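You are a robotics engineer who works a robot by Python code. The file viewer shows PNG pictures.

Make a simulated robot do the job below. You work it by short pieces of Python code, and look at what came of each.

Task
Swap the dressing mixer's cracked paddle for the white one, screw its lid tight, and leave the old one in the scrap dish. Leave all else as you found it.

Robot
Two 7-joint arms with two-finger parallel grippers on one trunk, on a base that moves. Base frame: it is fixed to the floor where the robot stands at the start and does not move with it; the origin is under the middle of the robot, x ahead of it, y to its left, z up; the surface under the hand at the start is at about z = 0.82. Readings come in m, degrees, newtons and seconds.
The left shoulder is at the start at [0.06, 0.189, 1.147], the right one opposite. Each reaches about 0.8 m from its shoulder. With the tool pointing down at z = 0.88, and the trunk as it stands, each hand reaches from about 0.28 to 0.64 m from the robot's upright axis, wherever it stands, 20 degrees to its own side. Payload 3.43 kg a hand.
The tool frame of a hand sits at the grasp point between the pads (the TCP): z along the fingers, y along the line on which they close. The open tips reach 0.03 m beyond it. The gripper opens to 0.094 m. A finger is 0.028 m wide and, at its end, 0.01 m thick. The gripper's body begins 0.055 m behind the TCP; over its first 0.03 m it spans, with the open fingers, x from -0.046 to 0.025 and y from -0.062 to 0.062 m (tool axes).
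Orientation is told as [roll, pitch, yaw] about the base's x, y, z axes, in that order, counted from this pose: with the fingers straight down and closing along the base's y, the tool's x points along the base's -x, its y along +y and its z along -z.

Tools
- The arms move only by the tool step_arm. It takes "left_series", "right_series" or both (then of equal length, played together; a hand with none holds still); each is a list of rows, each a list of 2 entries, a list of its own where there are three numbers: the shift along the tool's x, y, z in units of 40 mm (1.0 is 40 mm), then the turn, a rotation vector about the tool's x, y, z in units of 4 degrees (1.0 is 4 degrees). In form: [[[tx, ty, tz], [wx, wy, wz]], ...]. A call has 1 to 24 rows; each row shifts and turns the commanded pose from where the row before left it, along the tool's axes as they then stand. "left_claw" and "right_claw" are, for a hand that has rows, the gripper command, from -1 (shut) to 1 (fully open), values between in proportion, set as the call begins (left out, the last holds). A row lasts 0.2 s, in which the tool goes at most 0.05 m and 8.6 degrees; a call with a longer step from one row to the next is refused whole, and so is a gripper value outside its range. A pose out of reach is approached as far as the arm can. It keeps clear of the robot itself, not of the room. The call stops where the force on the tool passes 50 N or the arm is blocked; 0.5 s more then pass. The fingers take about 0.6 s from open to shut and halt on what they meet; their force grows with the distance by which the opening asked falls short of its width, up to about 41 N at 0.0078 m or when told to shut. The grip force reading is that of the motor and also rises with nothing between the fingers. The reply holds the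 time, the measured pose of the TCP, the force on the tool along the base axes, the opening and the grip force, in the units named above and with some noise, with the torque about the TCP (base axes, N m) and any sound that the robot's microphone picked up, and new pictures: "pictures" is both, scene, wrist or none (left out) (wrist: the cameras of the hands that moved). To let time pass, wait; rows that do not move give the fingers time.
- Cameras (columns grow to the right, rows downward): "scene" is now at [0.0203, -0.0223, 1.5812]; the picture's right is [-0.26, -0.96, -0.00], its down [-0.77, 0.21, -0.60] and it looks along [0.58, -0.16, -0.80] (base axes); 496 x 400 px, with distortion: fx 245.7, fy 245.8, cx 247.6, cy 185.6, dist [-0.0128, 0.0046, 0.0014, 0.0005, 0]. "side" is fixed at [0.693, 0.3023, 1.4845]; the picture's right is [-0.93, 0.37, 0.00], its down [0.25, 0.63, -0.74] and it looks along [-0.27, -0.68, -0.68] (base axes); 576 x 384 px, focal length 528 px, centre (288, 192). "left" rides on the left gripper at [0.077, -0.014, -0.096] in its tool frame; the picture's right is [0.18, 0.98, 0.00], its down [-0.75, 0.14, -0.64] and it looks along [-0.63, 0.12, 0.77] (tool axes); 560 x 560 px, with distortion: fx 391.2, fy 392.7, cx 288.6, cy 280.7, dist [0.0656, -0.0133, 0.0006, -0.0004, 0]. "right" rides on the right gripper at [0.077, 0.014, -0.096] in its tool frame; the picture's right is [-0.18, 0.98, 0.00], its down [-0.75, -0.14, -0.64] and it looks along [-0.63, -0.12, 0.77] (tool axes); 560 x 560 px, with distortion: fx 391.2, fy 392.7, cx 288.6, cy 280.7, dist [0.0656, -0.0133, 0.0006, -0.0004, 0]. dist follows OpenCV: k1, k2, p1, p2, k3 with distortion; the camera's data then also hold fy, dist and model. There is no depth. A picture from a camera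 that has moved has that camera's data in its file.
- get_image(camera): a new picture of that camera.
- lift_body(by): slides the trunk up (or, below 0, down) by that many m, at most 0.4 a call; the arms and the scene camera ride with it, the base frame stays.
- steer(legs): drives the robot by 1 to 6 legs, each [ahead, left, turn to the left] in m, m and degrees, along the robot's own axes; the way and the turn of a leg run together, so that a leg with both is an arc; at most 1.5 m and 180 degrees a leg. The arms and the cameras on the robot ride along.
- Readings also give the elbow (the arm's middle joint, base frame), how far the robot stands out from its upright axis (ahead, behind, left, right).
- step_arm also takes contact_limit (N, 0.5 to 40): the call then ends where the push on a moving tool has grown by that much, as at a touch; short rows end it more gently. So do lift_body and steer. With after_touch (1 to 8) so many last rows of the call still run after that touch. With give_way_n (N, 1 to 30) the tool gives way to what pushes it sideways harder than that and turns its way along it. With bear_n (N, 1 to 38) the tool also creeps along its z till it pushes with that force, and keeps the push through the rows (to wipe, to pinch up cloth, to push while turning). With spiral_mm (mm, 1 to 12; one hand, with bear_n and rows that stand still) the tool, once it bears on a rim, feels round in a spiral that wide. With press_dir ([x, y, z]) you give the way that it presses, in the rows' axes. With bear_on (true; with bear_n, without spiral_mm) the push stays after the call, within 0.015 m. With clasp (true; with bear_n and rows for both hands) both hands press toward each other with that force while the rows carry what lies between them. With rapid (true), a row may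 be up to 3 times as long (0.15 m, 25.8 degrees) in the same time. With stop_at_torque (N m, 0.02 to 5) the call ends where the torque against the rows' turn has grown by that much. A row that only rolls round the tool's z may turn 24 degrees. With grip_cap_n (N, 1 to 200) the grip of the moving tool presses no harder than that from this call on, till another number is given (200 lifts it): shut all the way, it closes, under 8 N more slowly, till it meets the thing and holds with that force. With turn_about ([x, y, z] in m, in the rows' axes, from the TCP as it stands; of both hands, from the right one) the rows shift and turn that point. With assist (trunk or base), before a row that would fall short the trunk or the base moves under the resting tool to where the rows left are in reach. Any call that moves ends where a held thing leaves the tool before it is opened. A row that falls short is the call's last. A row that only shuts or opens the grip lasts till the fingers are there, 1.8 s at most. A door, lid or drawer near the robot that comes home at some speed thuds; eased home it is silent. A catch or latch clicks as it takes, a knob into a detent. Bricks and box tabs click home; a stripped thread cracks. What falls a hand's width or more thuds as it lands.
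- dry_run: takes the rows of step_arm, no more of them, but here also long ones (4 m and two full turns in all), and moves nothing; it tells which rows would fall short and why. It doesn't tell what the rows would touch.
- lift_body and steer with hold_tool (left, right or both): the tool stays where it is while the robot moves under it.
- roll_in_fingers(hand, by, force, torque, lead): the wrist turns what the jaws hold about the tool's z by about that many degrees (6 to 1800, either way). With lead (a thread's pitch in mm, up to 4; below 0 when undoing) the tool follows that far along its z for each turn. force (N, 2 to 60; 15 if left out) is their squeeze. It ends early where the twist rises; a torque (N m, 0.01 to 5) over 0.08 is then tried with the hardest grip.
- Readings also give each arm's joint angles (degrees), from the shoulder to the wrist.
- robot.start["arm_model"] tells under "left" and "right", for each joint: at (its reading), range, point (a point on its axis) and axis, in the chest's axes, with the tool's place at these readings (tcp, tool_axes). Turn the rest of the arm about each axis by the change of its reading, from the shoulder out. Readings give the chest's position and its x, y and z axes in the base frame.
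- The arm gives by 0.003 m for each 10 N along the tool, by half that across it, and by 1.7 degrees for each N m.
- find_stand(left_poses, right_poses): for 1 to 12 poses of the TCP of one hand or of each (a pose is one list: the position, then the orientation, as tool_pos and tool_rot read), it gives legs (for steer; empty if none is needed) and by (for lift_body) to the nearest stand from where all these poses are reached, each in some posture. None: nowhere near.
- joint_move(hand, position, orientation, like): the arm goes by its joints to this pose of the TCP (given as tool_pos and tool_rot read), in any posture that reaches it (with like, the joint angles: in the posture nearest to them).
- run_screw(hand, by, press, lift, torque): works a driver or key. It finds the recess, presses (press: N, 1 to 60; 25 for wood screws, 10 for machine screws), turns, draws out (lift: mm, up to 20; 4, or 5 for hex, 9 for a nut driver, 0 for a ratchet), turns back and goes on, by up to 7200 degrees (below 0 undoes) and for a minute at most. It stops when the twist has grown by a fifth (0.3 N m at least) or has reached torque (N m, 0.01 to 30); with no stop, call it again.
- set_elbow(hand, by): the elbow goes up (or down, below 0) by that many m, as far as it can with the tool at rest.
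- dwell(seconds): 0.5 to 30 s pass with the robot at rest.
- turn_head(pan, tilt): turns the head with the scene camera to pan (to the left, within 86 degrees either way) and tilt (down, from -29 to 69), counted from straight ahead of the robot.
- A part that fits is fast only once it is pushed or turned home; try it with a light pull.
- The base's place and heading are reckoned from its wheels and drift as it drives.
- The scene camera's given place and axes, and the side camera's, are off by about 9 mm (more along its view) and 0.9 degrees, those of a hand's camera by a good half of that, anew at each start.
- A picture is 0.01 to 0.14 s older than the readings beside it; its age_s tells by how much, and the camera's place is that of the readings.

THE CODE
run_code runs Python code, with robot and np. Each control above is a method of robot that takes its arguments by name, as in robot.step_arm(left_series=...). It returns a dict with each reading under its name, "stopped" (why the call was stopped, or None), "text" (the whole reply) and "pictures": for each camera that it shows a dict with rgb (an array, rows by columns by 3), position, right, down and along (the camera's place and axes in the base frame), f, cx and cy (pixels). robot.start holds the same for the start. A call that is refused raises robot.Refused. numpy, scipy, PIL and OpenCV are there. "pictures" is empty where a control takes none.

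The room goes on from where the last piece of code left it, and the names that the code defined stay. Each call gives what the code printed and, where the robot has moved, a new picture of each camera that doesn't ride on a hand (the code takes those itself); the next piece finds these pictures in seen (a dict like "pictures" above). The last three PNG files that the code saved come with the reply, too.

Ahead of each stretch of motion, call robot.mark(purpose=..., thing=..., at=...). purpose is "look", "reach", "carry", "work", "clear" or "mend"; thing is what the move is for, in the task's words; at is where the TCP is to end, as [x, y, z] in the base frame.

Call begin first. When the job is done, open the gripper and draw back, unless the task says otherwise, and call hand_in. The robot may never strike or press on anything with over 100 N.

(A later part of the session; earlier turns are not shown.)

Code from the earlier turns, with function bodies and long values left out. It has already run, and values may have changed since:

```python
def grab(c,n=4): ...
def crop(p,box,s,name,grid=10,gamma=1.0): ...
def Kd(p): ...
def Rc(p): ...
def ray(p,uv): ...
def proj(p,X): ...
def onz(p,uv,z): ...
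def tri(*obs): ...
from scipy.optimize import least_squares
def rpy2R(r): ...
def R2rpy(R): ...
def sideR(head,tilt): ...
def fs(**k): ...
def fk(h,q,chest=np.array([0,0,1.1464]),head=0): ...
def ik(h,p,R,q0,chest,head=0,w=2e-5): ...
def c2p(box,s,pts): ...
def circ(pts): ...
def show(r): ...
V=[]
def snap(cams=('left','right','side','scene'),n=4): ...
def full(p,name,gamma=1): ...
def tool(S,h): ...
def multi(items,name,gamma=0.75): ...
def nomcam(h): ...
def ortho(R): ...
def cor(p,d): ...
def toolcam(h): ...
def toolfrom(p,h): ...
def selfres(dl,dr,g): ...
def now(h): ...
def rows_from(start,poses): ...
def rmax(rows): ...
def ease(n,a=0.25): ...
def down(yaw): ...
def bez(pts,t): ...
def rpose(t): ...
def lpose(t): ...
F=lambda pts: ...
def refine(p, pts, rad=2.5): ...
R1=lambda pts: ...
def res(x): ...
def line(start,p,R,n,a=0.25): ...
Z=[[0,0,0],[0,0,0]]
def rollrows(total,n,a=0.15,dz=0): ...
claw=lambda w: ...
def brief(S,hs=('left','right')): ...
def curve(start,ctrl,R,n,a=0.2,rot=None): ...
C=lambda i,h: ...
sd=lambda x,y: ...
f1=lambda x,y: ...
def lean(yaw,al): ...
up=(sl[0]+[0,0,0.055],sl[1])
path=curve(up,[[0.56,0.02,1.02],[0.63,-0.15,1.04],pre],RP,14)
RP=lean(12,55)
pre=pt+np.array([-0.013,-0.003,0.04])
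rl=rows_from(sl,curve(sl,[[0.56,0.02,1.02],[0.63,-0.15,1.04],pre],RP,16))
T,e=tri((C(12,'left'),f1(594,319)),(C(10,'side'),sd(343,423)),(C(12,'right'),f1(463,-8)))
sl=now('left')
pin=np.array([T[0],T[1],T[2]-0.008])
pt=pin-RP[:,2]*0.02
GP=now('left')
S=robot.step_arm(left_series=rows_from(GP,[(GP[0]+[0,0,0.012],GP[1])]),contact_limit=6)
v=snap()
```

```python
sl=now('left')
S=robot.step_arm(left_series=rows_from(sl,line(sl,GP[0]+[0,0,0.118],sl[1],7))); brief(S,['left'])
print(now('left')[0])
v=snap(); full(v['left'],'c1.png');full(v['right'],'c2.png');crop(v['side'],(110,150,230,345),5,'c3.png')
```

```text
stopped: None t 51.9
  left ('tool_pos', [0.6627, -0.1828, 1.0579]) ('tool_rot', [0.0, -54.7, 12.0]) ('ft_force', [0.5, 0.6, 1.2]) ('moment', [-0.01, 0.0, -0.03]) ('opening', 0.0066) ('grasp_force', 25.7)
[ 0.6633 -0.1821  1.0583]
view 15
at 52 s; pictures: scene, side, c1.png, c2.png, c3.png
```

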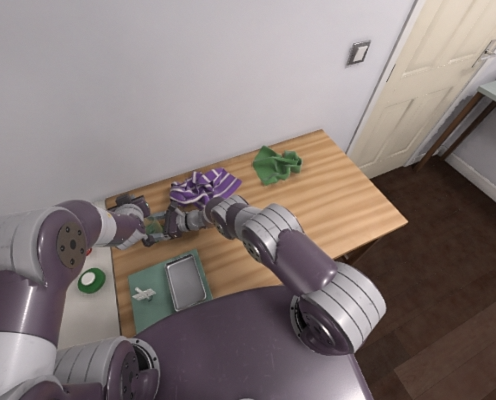

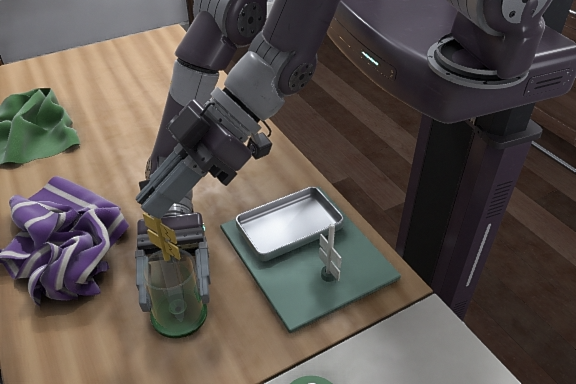

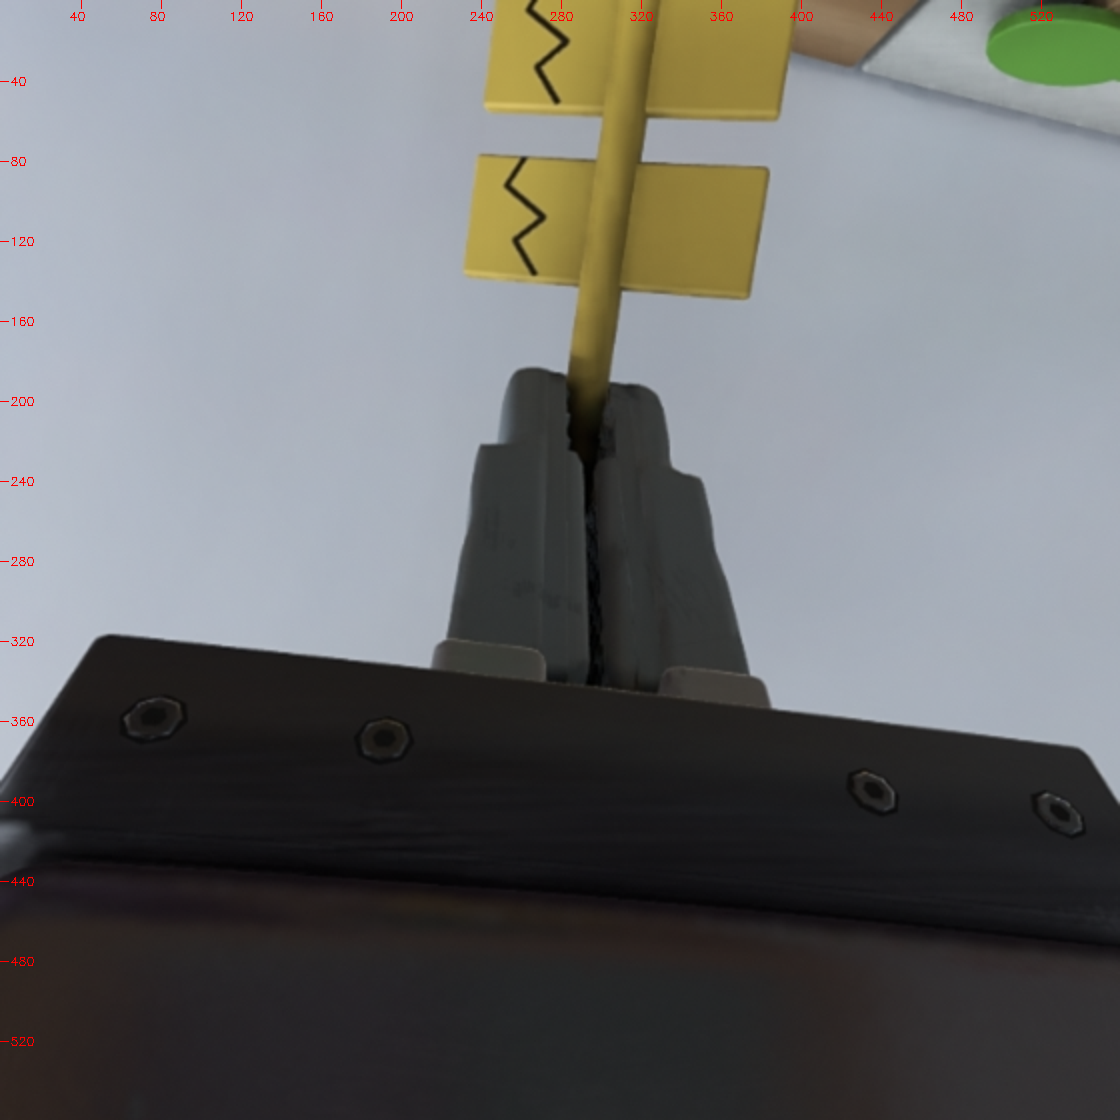

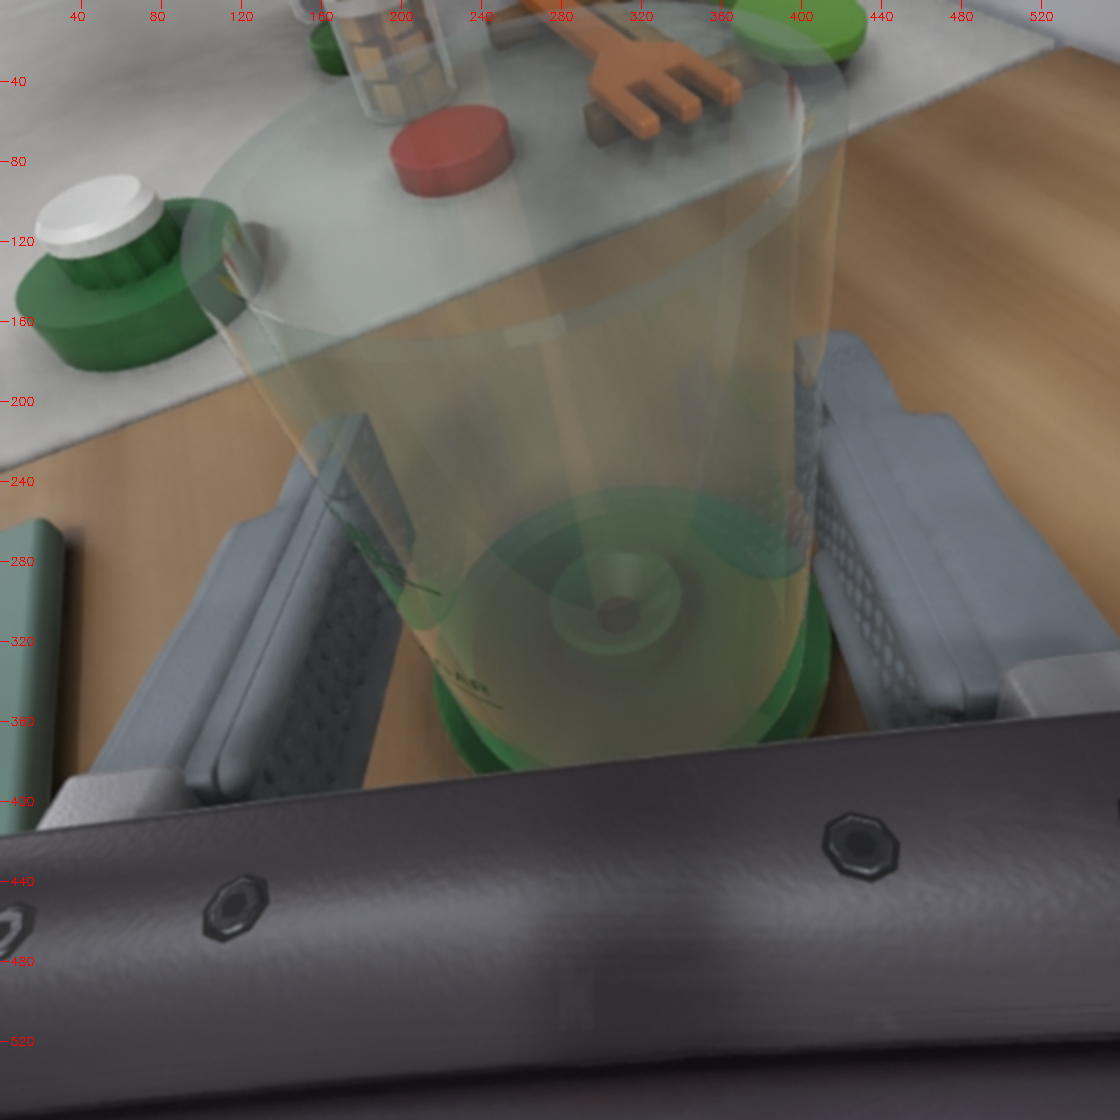

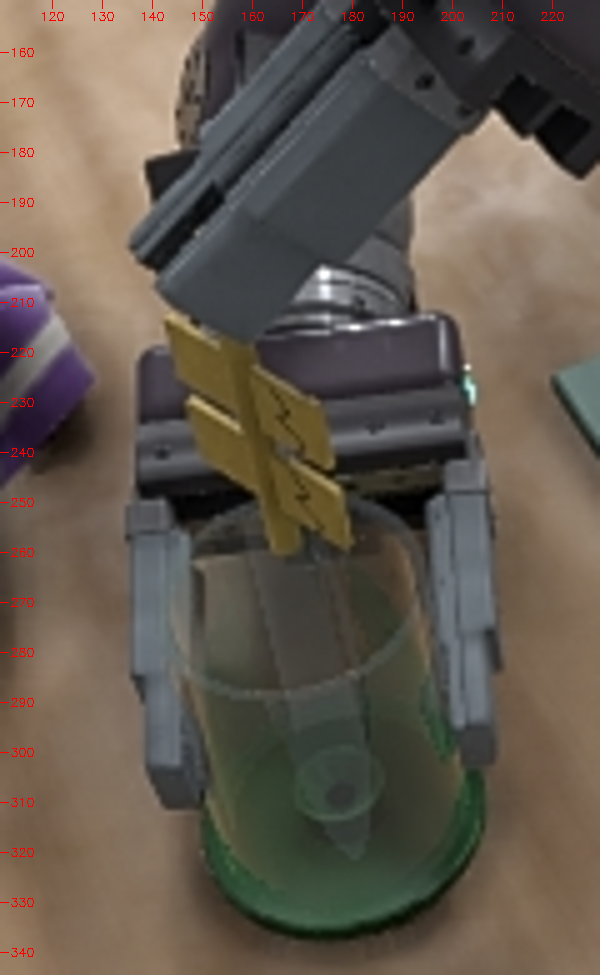

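```python
tipT=GP[1].T@(np.array([0.6781,-0.1798,0.827])-GP[0])
RD=lean(8,-20); tipD=np.array([0.4066,-0.285,0.834]); pd=tipD-RD@tipT; print(pd)
sl=now('left')
path=curve(sl,[[0.57,-0.21,1.06],pd+[0,0,0.12],pd+[0,0,0.016]],RD,15)
for p,R in path: print(p,'tip',p+R@tipT,'box',p+R@[-0.046,0,-0.10],'cam',p+R@[0.09,-0.014,-0.11],'wr',p-0.205*R[:,2])
rl=rows_from(sl,path); print(rmax(rl)); t=robot.dry_run(left_series=rl)['text']; print(t)
assert 'every row' in t
S=robot.step_arm(left_series=rl); brief(S)
print(now('left')[0])
v=snap(); full(v['left'],'c1.png');crop(v['scene'],(110,190,250,330),6,'c2.png');crop(v['side'],(150,100,380,300),4,'c3.png')
```

```text
[ 0.5132 -0.2696  0.8791]
[ 0.657  -0.1841  1.0583] tip [ 0.668  -0.1821  0.9421] box [ 0.6063 -0.1948  1.1555] cam [ 0.5209 -0.227   1.0532] wr [ 0.4973 -0.2178  1.1823]
[ 0.6442 -0.1884  1.0578] tip [ 0.6476 -0.1878  0.941 ] box [ 0.5998 -0.1979  1.1581] cam [ 0.5079 -0.231   1.0619] wr [ 0.4927 -0.2202  1.1922]
[ 0.6252 -0.1959  1.0552] tip [ 0.6173 -0.1973  0.9387] box [ 0.5909 -0.2034  1.1595] cam [ 0.4898 -0.2376  1.0733] wr [ 0.4875 -0.2246  1.2043]
[ 0.6068 -0.2044  1.0504] tip [ 0.5873 -0.2077  0.9353] box [ 0.5829 -0.2099  1.1577] cam [ 0.4737 -0.245   1.0826] wr [ 0.4844 -0.2297  1.2129]
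[ 0.5894 -0.2135  1.0433] tip [ 0.5586 -0.2187  0.9308] box [ 0.5763 -0.2171  1.1525] cam [ 0.4601 -0.2529  1.0893] wr [ 0.4837 -0.2354  1.2176]
[ 0.5734 -0.2229  1.0338] tip [ 0.5315 -0.2299  0.925 ] box [ 0.5712 -0.2246  1.1439] cam [ 0.4491 -0.2608  1.0931] wr [ 0.4854 -0.2412  1.2181]
[ 0.5589 -0.2324  1.0221] tip [ 0.5064 -0.241   0.9181] box [ 0.5677 -0.2321  1.1318] cam [ 0.441  -0.2685  1.0941] wr [ 0.4897 -0.247   1.2144]
[ 0.5463 -0.2414  1.0081] tip [ 0.4837 -0.2515  0.91  ] box [ 0.5659 -0.2392  1.1164] cam [ 0.436  -0.2756  1.0921] wr [ 0.4964 -0.2523  1.2066]
[ 0.5357 -0.2496  0.9921] tip [ 0.4636 -0.2611  0.901 ] box [ 0.566  -0.2457  1.0979] cam [ 0.4341 -0.2818  1.0872] wr [ 0.5057 -0.2568  1.1948]
[ 0.5272 -0.2567  0.9745] tip [ 0.4464 -0.2693  0.8911] box [ 0.5678 -0.2511  1.0766] cam [ 0.4354 -0.2867  1.0797] wr [ 0.5175 -0.2603  1.1792]
[ 0.5208 -0.2624  0.9554] tip [ 0.432  -0.276   0.8807] box [ 0.5713 -0.2553  1.053 ] cam [ 0.4398 -0.2901  1.0698] wr [ 0.5314 -0.2624  1.1602]
[ 0.5164 -0.2664  0.9355] tip [ 0.4206 -0.2809  0.8702] box [ 0.5764 -0.258   1.0273] cam [ 0.4471 -0.2917  1.0578] wr [ 0.5473 -0.263   1.1381]
[ 0.514  -0.2688  0.9152] tip [ 0.4122 -0.2839  0.8599] box [ 0.5827 -0.2591  1.0006] cam [ 0.4569 -0.2917  1.0441] wr [ 0.5646 -0.2621  1.1138]
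[ 0.5133 -0.2695  0.9017] tip [ 0.4082 -0.2848  0.8532] box [ 0.5875 -0.259   0.9824] cam [ 0.4646 -0.2907  1.0342] wr [ 0.5766 -0.2607  1.0965]
[ 0.5132 -0.2696  0.8951] tip [ 0.4066 -0.285   0.85  ] box [ 0.5899 -0.2588  0.9733] cam [ 0.4687 -0.29    1.0292] wr [ 0.5827 -0.2598  1.0877]
(np.float64(0.0209), np.float64(5.8))
left hand would fall short: row 11 (row 11: the arm can't take that pose from this posture; short by 0.019 m and 6.0 degrees; another posture of the arm reaches the last pose; with assist the robot looks for a place from which the rows are in reach)
Traceback (most recent call last):
  File "code31", line 8, in <module>
    assert 'every row' in t
           ^^^^^^^^^^^^^^^^
AssertionError
at 52 s; pictures: scene, side
```

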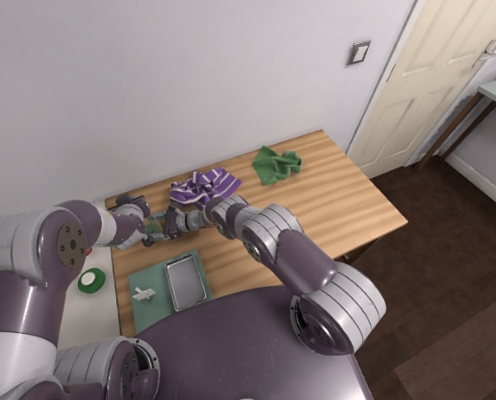

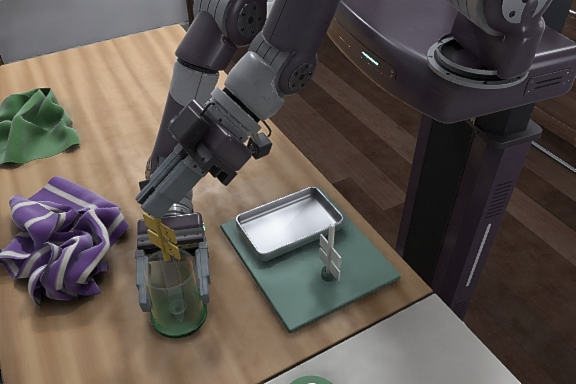

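```python
def jcurve(h,start,ctrl,R,n,qg=None,a=0.2):
    chest=np.array(S['chest position']); q0,_=ik(h,start[0],start[1],np.array(S[h+'_joint angles']),chest)
    q1,e=ik(h,np.array(ctrl[-1]),R,q0 if qg is None else np.array(qg,float),chest); print('q',q0.round(),'->',q1.round(),round(e,5))
    base=curve(start,ctrl,R,n,a); out=[]
    for (tgt,_),t in zip(base,ease(n,a)):
        ql=q0+(q1-q0)*t
        s=least_squares(lambda x:np.r_[fk(h,np.r_[x,ql[4:]],chest)[0]-tgt,1e-4*(x-ql[:4])*[0.1,0.1,1,0.1]],ql[:4])
        out.append((tgt,fk(h,np.r_[s.x,ql[4:]],chest)[1]))
    out[-1]=(np.array(ctrl[-1]),R); return out
path=jcurve('left',sl,[[0.57,-0.21,1.06],pd+[0,0,0.12],pd+[0,0,0.016]],RD,15,qg=[-10,40,30,100,0,30,15])
for p,R in path[::2]: print(p,'tip',p+R@tipT,'box',p+R@[-0.046,0,-0.10],'cam',p+R@[0.09,-0.014,-0.11],'wr',p-0.205*R[:,2])
rl=rows_from(sl,path); print(rmax(rl)); t=robot.dry_run(left_series=rl)['text']; print(t)
assert 'every row' in t
S=robot.step_arm(left_series=rl); brief(S)
print(now('left')[0],S['left_joint angles'])
v=snap(); full(v['left'],'c1.png');crop(v['scene'],(110,190,250,330),6,'c2.png');crop(v['side'],(150,100,380,300),4,'c3.png')
```

```text
q [  -5.  -13.   85.   84. -154.   32.  167.] -> [-11.  47.  31.  93.  13.  29.   6.] 0.0
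[ 0.657  -0.1841  1.0583] tip [ 0.6688 -0.1784  0.9423] box [ 0.6056 -0.1981  1.1547] cam [ 0.5211 -0.2273  1.0508] wr [ 0.4965 -0.2222  1.18  ]
[ 0.6252 -0.1959  1.0552] tip [ 0.6206 -0.1757  0.9402] box [ 0.5879 -0.2222  1.1553] cam [ 0.4892 -0.239   1.0616] wr [ 0.4831 -0.2503  1.1926]
[ 0.5894 -0.2135  1.0433] tip [ 0.5616 -0.1793  0.9351] box [ 0.5729 -0.2516  1.1452] cam [ 0.4563 -0.2557  1.0732] wr [ 0.4773 -0.283   1.2002]
[ 0.5589 -0.2324  1.0221] tip [ 0.5069 -0.191   0.9261] box [ 0.5664 -0.2769  1.1225] cam [ 0.4359 -0.2755  1.0804] wr [ 0.4861 -0.3111  1.1968]
[ 0.5357 -0.2496  0.9921] tip [ 0.4605 -0.2114  0.9114] box [ 0.5689 -0.2919  1.0882] cam [ 0.4321 -0.2945  1.0796] wr [ 0.5103 -0.3265  1.1804]
[ 0.5208 -0.2624  0.9554] tip [ 0.4265 -0.2393  0.8904] box [ 0.5779 -0.2907  1.0452] cam [ 0.4433 -0.3041  1.068 ] wr [ 0.5443 -0.3185  1.1512]
[ 0.514  -0.2688  0.9152] tip [ 0.4089 -0.2704  0.8643] box [ 0.5872 -0.2724  0.9973] cam [ 0.4611 -0.2981  1.0446] wr [ 0.5741 -0.2838  1.1106]
[ 0.5132 -0.2696  0.8951] tip [ 0.4066 -0.285   0.85  ] box [ 0.5899 -0.2588  0.9733] cam [ 0.4687 -0.29    1.0292] wr [ 0.5827 -0.2598  1.0877]
(np.float64(0.0209), np.float64(8.0))
every row is in reach
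stopped: None t 55.4
  left ('tool_pos', [0.5137, -0.2701, 0.8921]) ('tool_rot', [0.0, 19.4, 8.1]) ('ft_force', [-0.8, 0.2, 0.1]) ('moment', [0.01, -0.03, 0.02]) ('opening', 0.0066) ('grasp_force', 25.9)
  right ('tool_pos', [0.6752, -0.1947, 0.8718]) ('tool_rot', [-0.7, 78.1, -102.6]) ('ft_force', [-0.5, -1.1, 0.4]) ('moment', [-0.07, -0.07, -0.02]) ('opening', 0.0717) ('grasp_force', 41.3)
[ 0.5145 -0.2696  0.8931] [-10.6, 54.2, 16.7, 102.8, 14.3, 25.3, 4.8]
view 16
at 55 s; pictures: scene, side, c1.png, c2.png, c3.png
```

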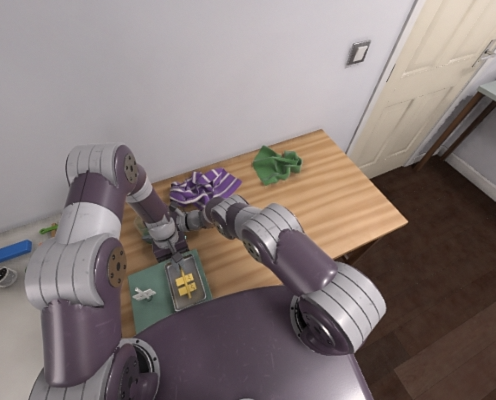

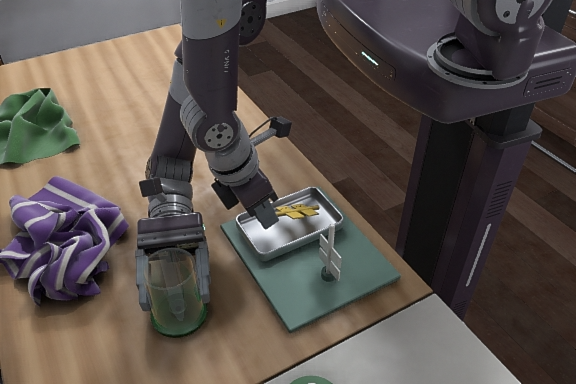

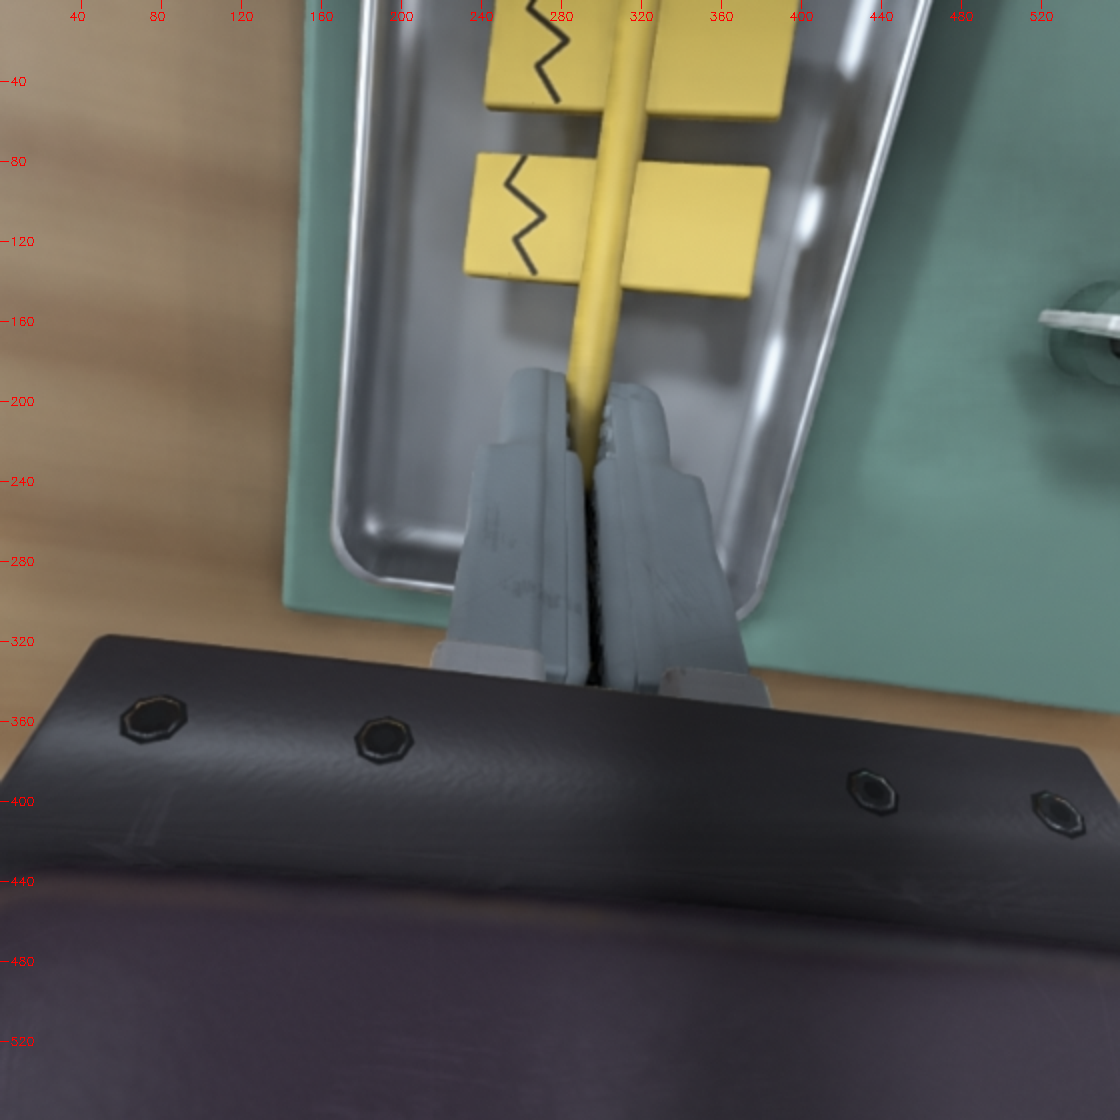

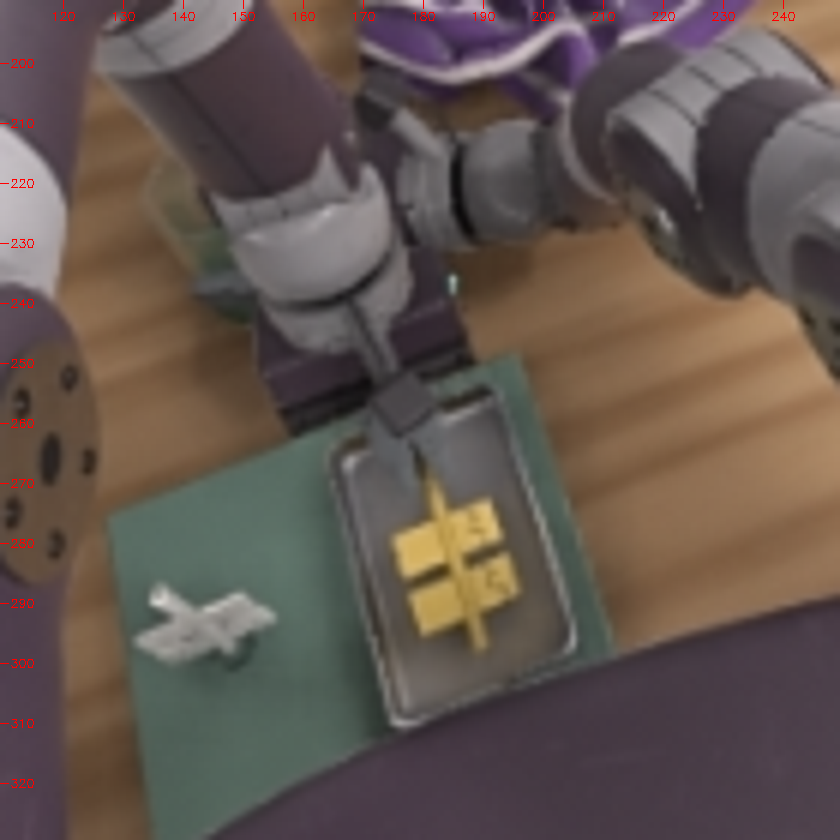

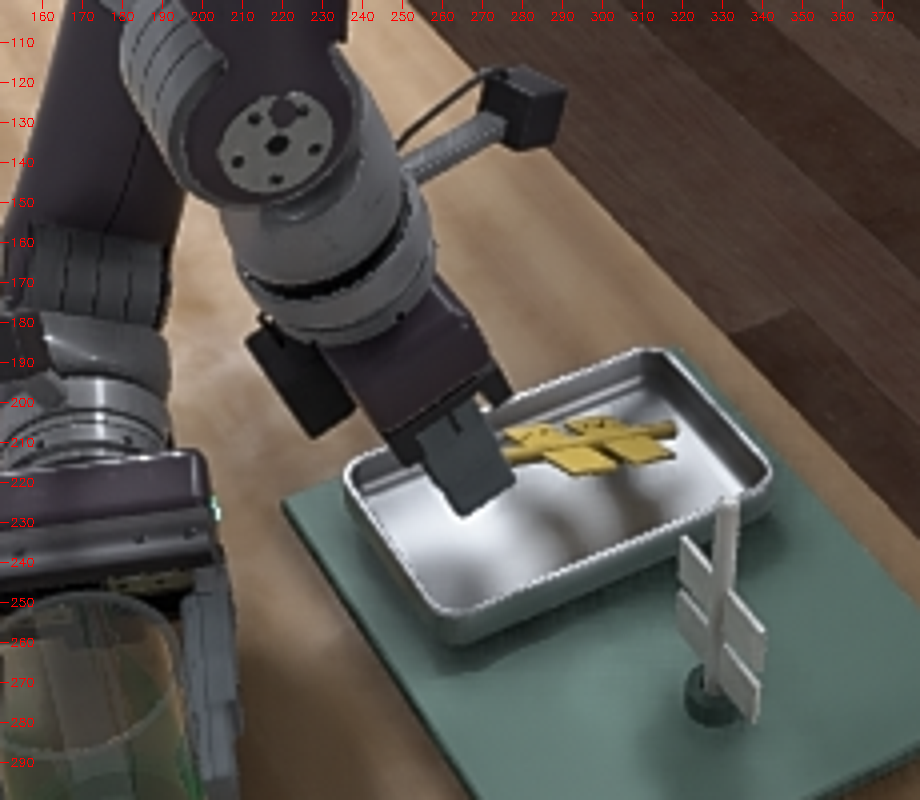

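```python
sl=now('left')
S=robot.step_arm(left_series=rows_from(sl,line(sl,sl[0]+[0,0,-0.022],sl[1],5)),contact_limit=2.5); brief(S,['left'])
print(now('left')[0]); v=snap(); full(v['left'],'c1.png')
robot.mark(purpose='clear',thing="cracked paddle",at=[0.50,-0.26,0.96])
S=robot.step_arm(left_series=[Z],left_claw=claw(0.03)); brief(S,['left'])
v=snap(); full(v['left'],'c2.png');crop(v['side'],(150,100,380,300),4,'c3.png')
```

```text
stopped: stopped in row 4 (left hand): the force on the tool changed by as much as was asked; the commanded pose now lies on the row's line, as far along as the tool got t 56.7
  left ('tool_pos', [0.5128, -0.27, 0.8845]) ('tool_rot', [0.1, 19.4, 8.1]) ('ft_force', [0.6, -0.4, 0.6]) ('moment', [-0.01, -0.01, 0.02]) ('opening', 0.0066) ('grasp_force', 25.8)
  * stopped in row 4 (left hand) the force on the tool changed by as much as was asked; the commanded pose now lies on the row's line, as far along as the tool got
[ 0.5128 -0.2698  0.8865]
view 17
stopped: None t 57.2
  left ('tool_pos', [0.5125, -0.2704, 0.8848]) ('tool_rot', [0.1, 19.4, 8.1]) ('ft_force', [-0.5, -0.9, -0.7]) ('mean force', [0.24, -0.13, -0.13]) ('moment', [0.0, 0.02, 0.0]) ('opening', 0.0297) ('grasp_force', 0.1)
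view 18
at 57 s; pictures: scene, side, c1.png, c2.png, c3.png
```

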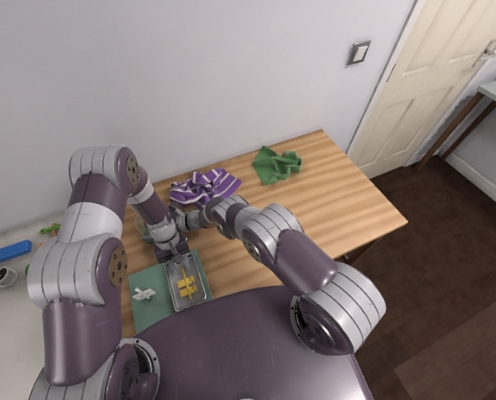

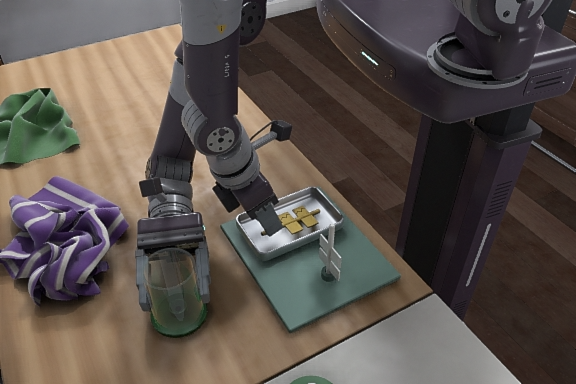

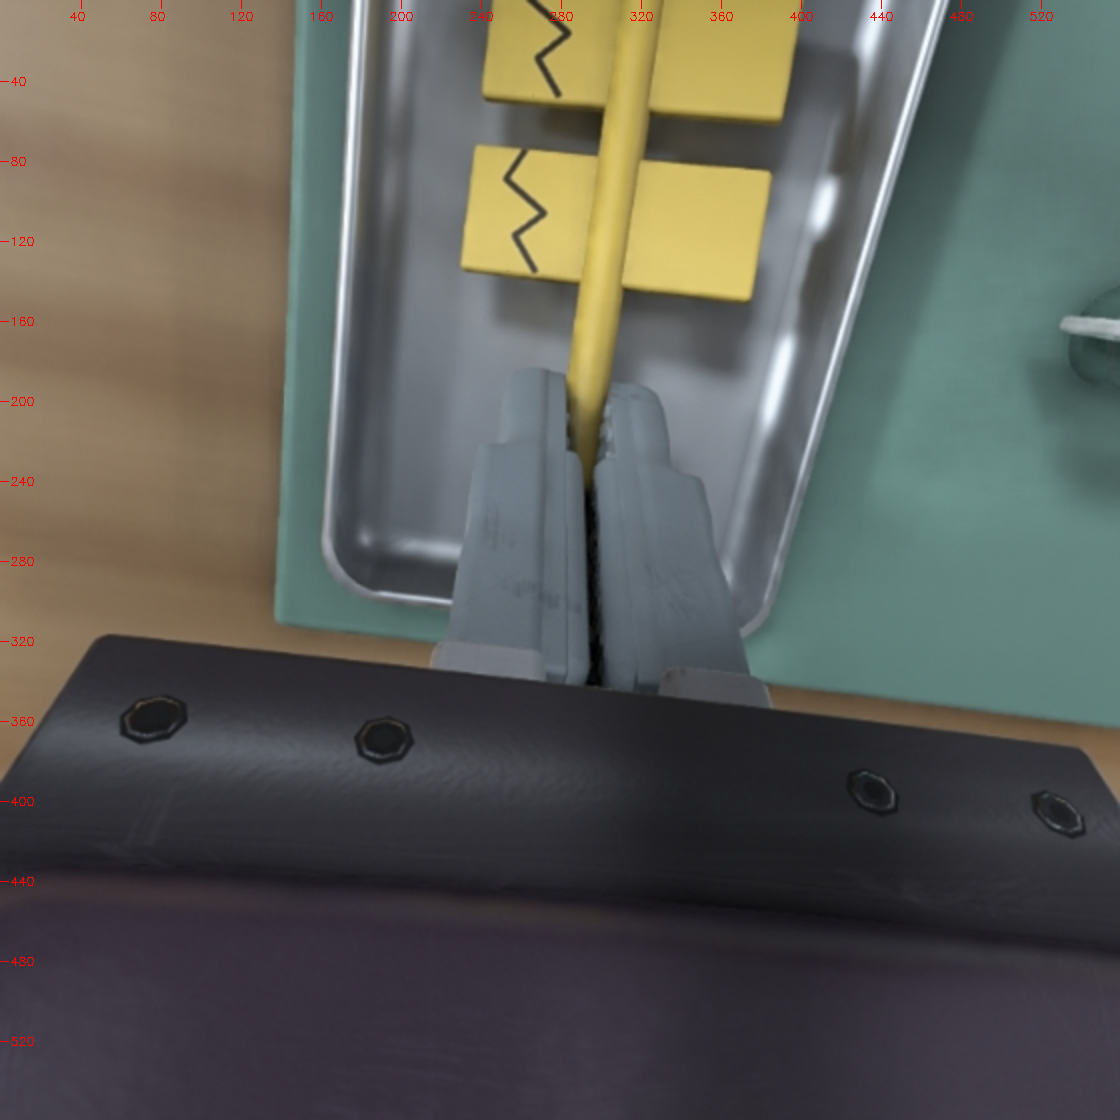

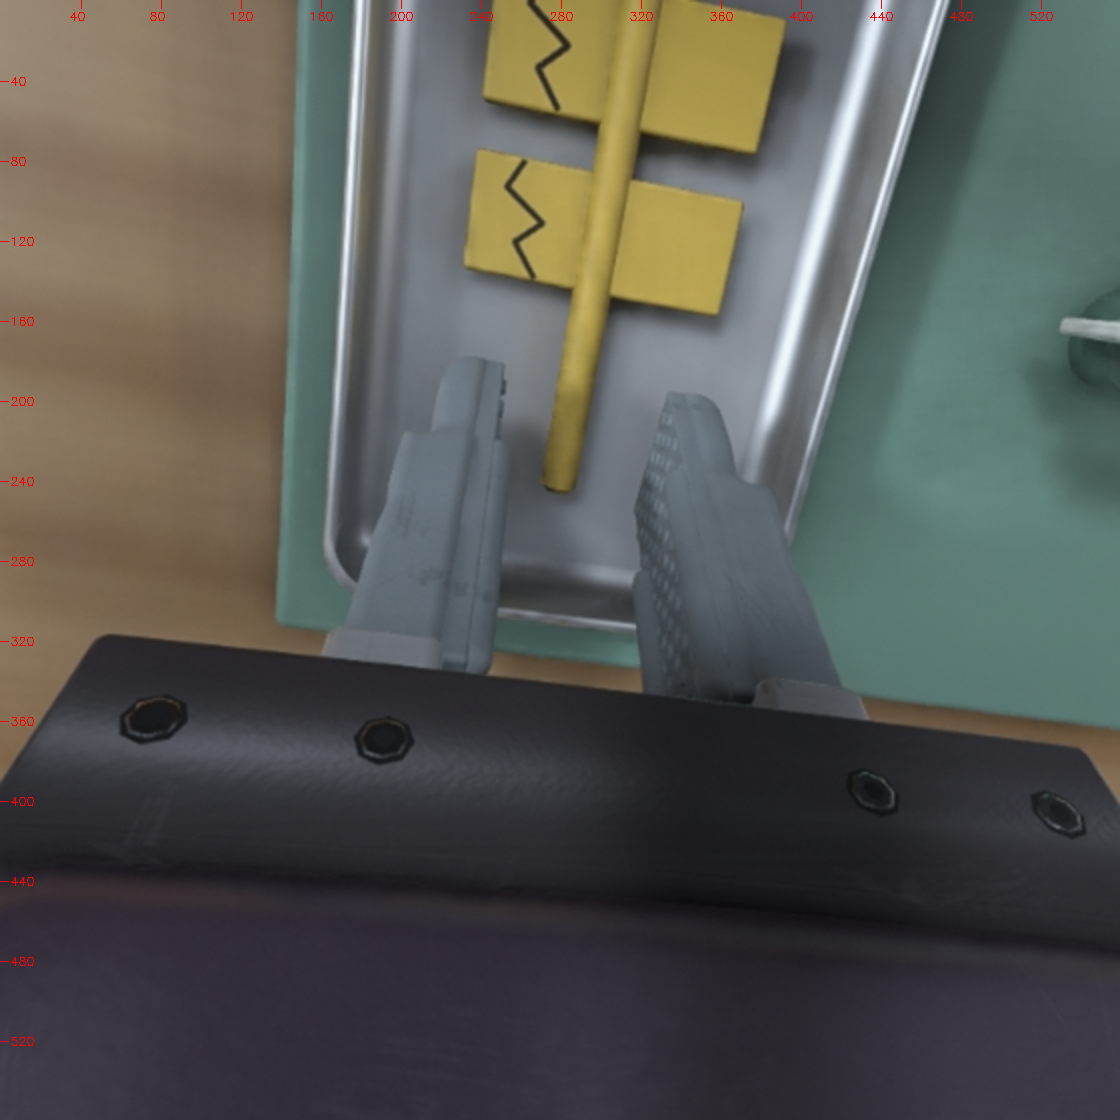

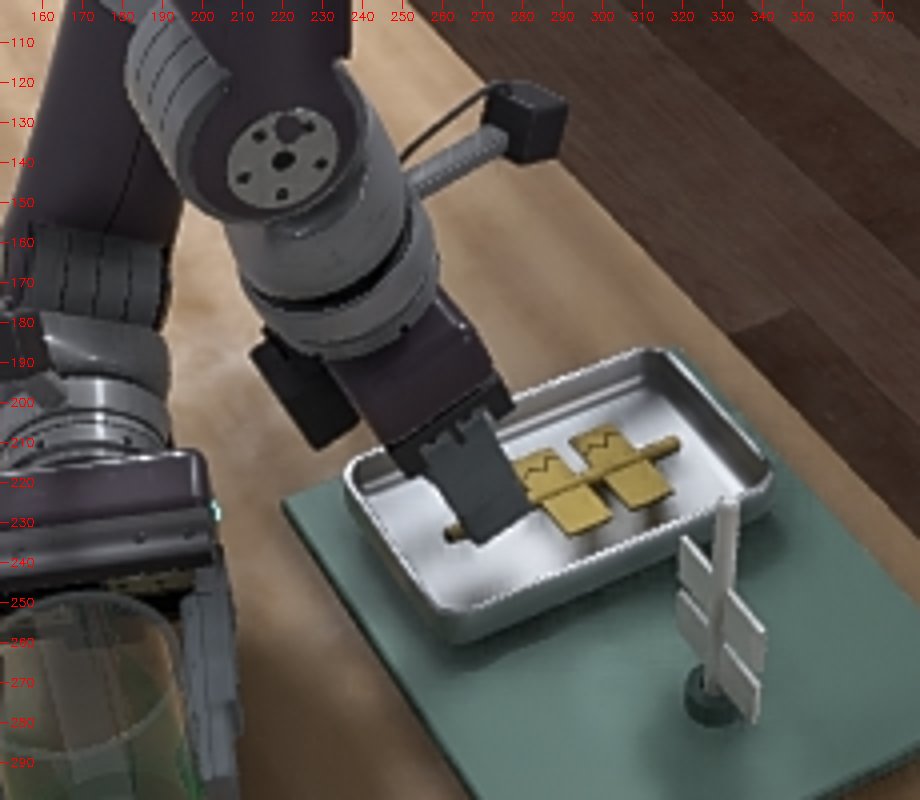

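```python
sl=now('left'); W=np.array([0.450,-0.152,0.941]); RW=down(8)
path=curve(sl,[[0.505,-0.268,0.99],[0.465,-0.19,1.03],W+[0,0,0.05]],RW,10,rot=lambda t:t/0.55)
for p,R in path: print(p,p+R@[0,0.03,0.03])
rl=rows_from(sl,path); print(rmax(rl)); print(robot.dry_run(left_series=rows_from(sl,path+[(W+[0,0,0.01],RW),(W+[0,0,0.06],RW),(np.array([0.58,-0.17,1.08]),RW),(np.array([0.678,-0.18,1.07]),RW)]))['text'])
```

```text
[ 0.5117 -0.2697  0.8965] [ 0.4983 -0.2414  0.8679]
[ 0.509 -0.267  0.918] [ 0.4975 -0.2383  0.8889]
[ 0.5045 -0.2607  0.9411] [ 0.4951 -0.2317  0.9116]
[ 0.4984 -0.2507  0.9625] [ 0.4912 -0.2215  0.9326]
[ 0.4907 -0.237   0.981 ] [ 0.4856 -0.2075  0.951 ]
[ 0.4816 -0.2198  0.9955] [ 0.4774 -0.1901  0.9655]
[ 0.4714 -0.1995  1.0041] [ 0.4673 -0.1698  0.9741]
[ 0.4611 -0.1776  1.0049] [ 0.4569 -0.1479  0.9749]
[ 0.4529 -0.1591  0.997 ] [ 0.4487 -0.1294  0.967 ]
[ 0.45  -0.152  0.991] [ 0.4458 -0.1223  0.961 ]
(np.float64(0.0243), np.float64(4.1))
every row is in reach
at 57 s; pictures: scene, side
```

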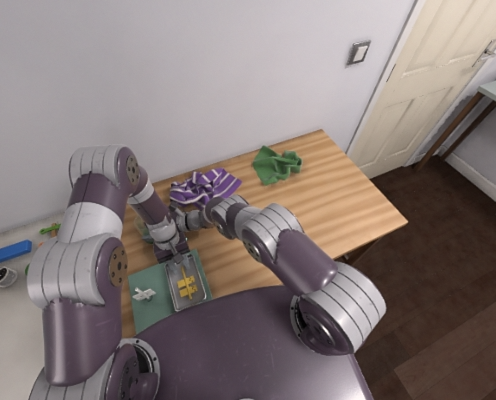

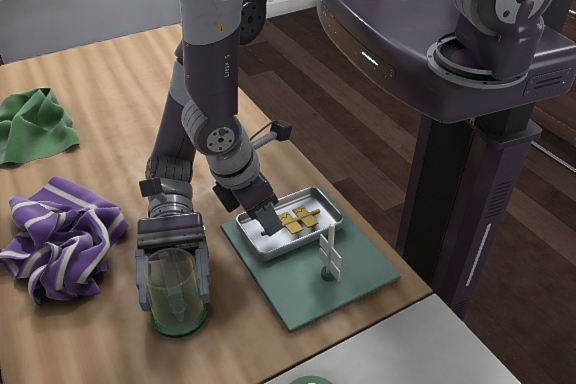

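```python
robot.mark(purpose='reach',thing="white paddle",at=(W+[0,0,0.012]).tolist())
S=robot.step_arm(left_series=rl); brief(S,['left']); print(now('left')[0],S['left_joint angles'])
v=snap(); crop(v['left'],(200,20,380,260),5,'c1.png');crop(v['side'],(280,150,390,300),7,'c3.png')
```

```text
stopped: None t 59.7
  left ('tool_pos', [0.4512, -0.1515, 0.9892]) ('tool_rot', [0.0, 0.2, 7.8]) ('ft_force', [-0.3, -0.1, 0.3]) ('moment', [0.03, -0.04, 0.01]) ('opening', 0.0297) ('grasp_force', 0.1)
[ 0.4512 -0.1521  0.9896] [11.2, 17.8, 31.3, 131.5, -7.2, -0.5, 3.7]
view 19
at 60 s; pictures: scene, side, c1.png, c3.png
```

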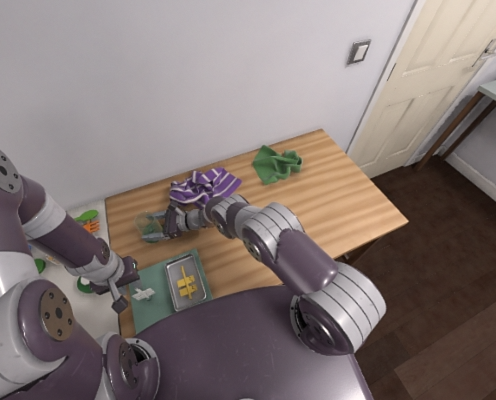

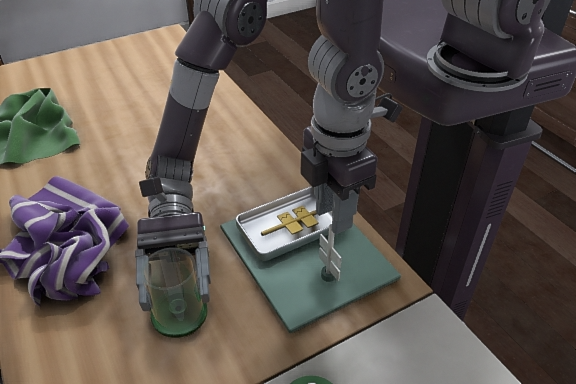

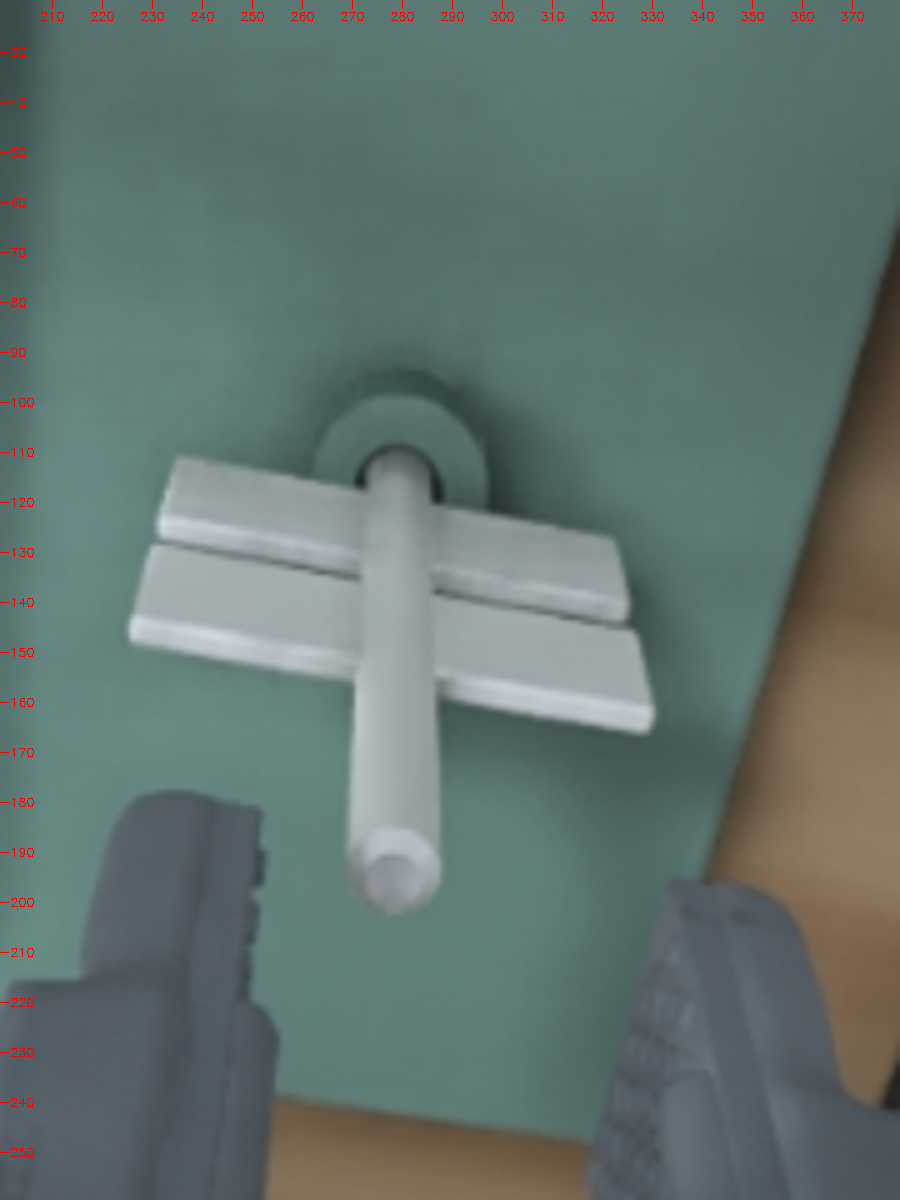

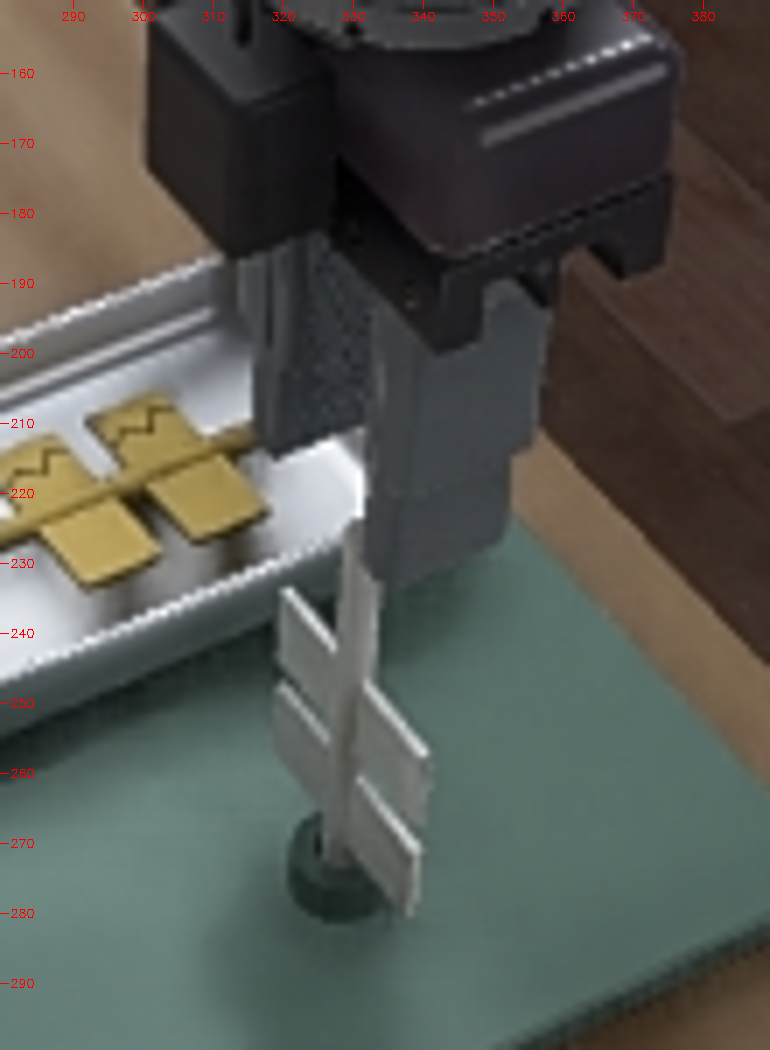

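```python
WT,e=tri((C(19,'left'),(278.3,194.7)),(C(18,'side'),(331.8,224.6))); print(WT,e)
WB,e=tri((C(19,'left'),(279.3,116.5)),(C(18,'side'),(327.7,271.7))); print(WB,e)
print(tri((C(19,'left'),(225.5,146)),(C(19,'side'),(320.7,233.8))),tri((C(19,'left'),(330,163.5)),(C(19,'side'),(340.3,257.3))))
print('socket',tri((C(15,'right'),f1(616,602)),(C(15,'side'),(177.3,306))), tri((C(15,'right'),f1(618,614)),(C(15,'side'),(177.5,308.5))))
```

```text
[ 0.45   -0.1555  0.9425] [array([ 1.2, -0.8]), array([-0.4, -0.2])]
[ 0.4503 -0.1556  0.8379] [array([ 0.3, -0.2]), array([-0.2, -0.1])]
(array([ 0.4538, -0.1816,  0.8992]), [array([ 2. , -1.2]), array([-0.7, -0.4])]) (array([ 0.4463, -0.1292,  0.8992]), [array([ 0.5, -0.4]), array([-0.2, -0.1])])
socket (array([ 0.6783, -0.178 ,  0.8399]), [array([ 0.4, -0.1]), array([ 0.1, -0. ])]) (array([ 0.6785, -0.1774,  0.8349]), [array([ 1.3, -0.4]), array([ 0.4, -0.1])])
at 60 s; pictures: none, as the robot has not moved
```

```python
sl=now('left')
S=robot.step_arm(left_series=rows_from(sl,curve(sl,[[0.45,-0.1558,0.98],[0.45,-0.1558,0.954]],RW,5))); brief(S,['left']); print(now('left')[0])
v=snap()
S=robot.step_arm(left_series=[Z],left_claw=-1,grip_cap_n=15); brief(S,['left'])
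v=snap(); GW=now('left'); print(GW[0])
assert 0.004<S['left_opening']<0.01
robot.mark(purpose='carry',thing="white paddle",at=[0.678,-0.179,0.952])
S=robot.step_arm(left_series=rows_from(GW,[(GW[0]+[0,0,0.014],GW[1])]),contact_limit=6); brief(S,['left'])
v=snap(); multi([(V[-3]['left'],(210,60,350,260),4),(v['left'],(210,60,350,260),4)],'c1.png',1);crop(v['side'],(280,150,390,300),7,'c3.png')
```

```text
stopped: None t 61.1
  left ('tool_pos', [0.4503, -0.1541, 0.9522]) ('tool_rot', [0.1, 0.2, 7.8]) ('ft_force', [0.3, -0.6, 0.5]) ('moment', [-0.04, -0.03, 0.01]) ('opening', 0.0297) ('grasp_force', 0.0)
[ 0.4499 -0.1543  0.9557]
view 20
stopped: None t 62.8
  left ('tool_pos', [0.4502, -0.154, 0.9523]) ('tool_rot', [0.0, 0.2, 7.8]) ('ft_force', [0.5, 0.3, 0.1]) ('mean force', [0.11, -0.04, 0.08]) ('moment', [-0.03, -0.01, 0.02]) ('opening', 0.0065) ('grasp_force', 30.1)
view 21
[ 0.4497 -0.1542  0.9558]
stopped: None t 63.9
  left ('tool_pos', [0.4509, -0.1538, 0.9669]) ('tool_rot', [0.1, 0.2, 7.8]) ('ft_force', [0.0, 0.6, -0.7]) ('moment', [-0.01, 0.0, 0.0]) ('opening', 0.0065) ('grasp_force', 30.0)
view 22
at 64 s; pictures: scene, side, c1.png, c3.png
```

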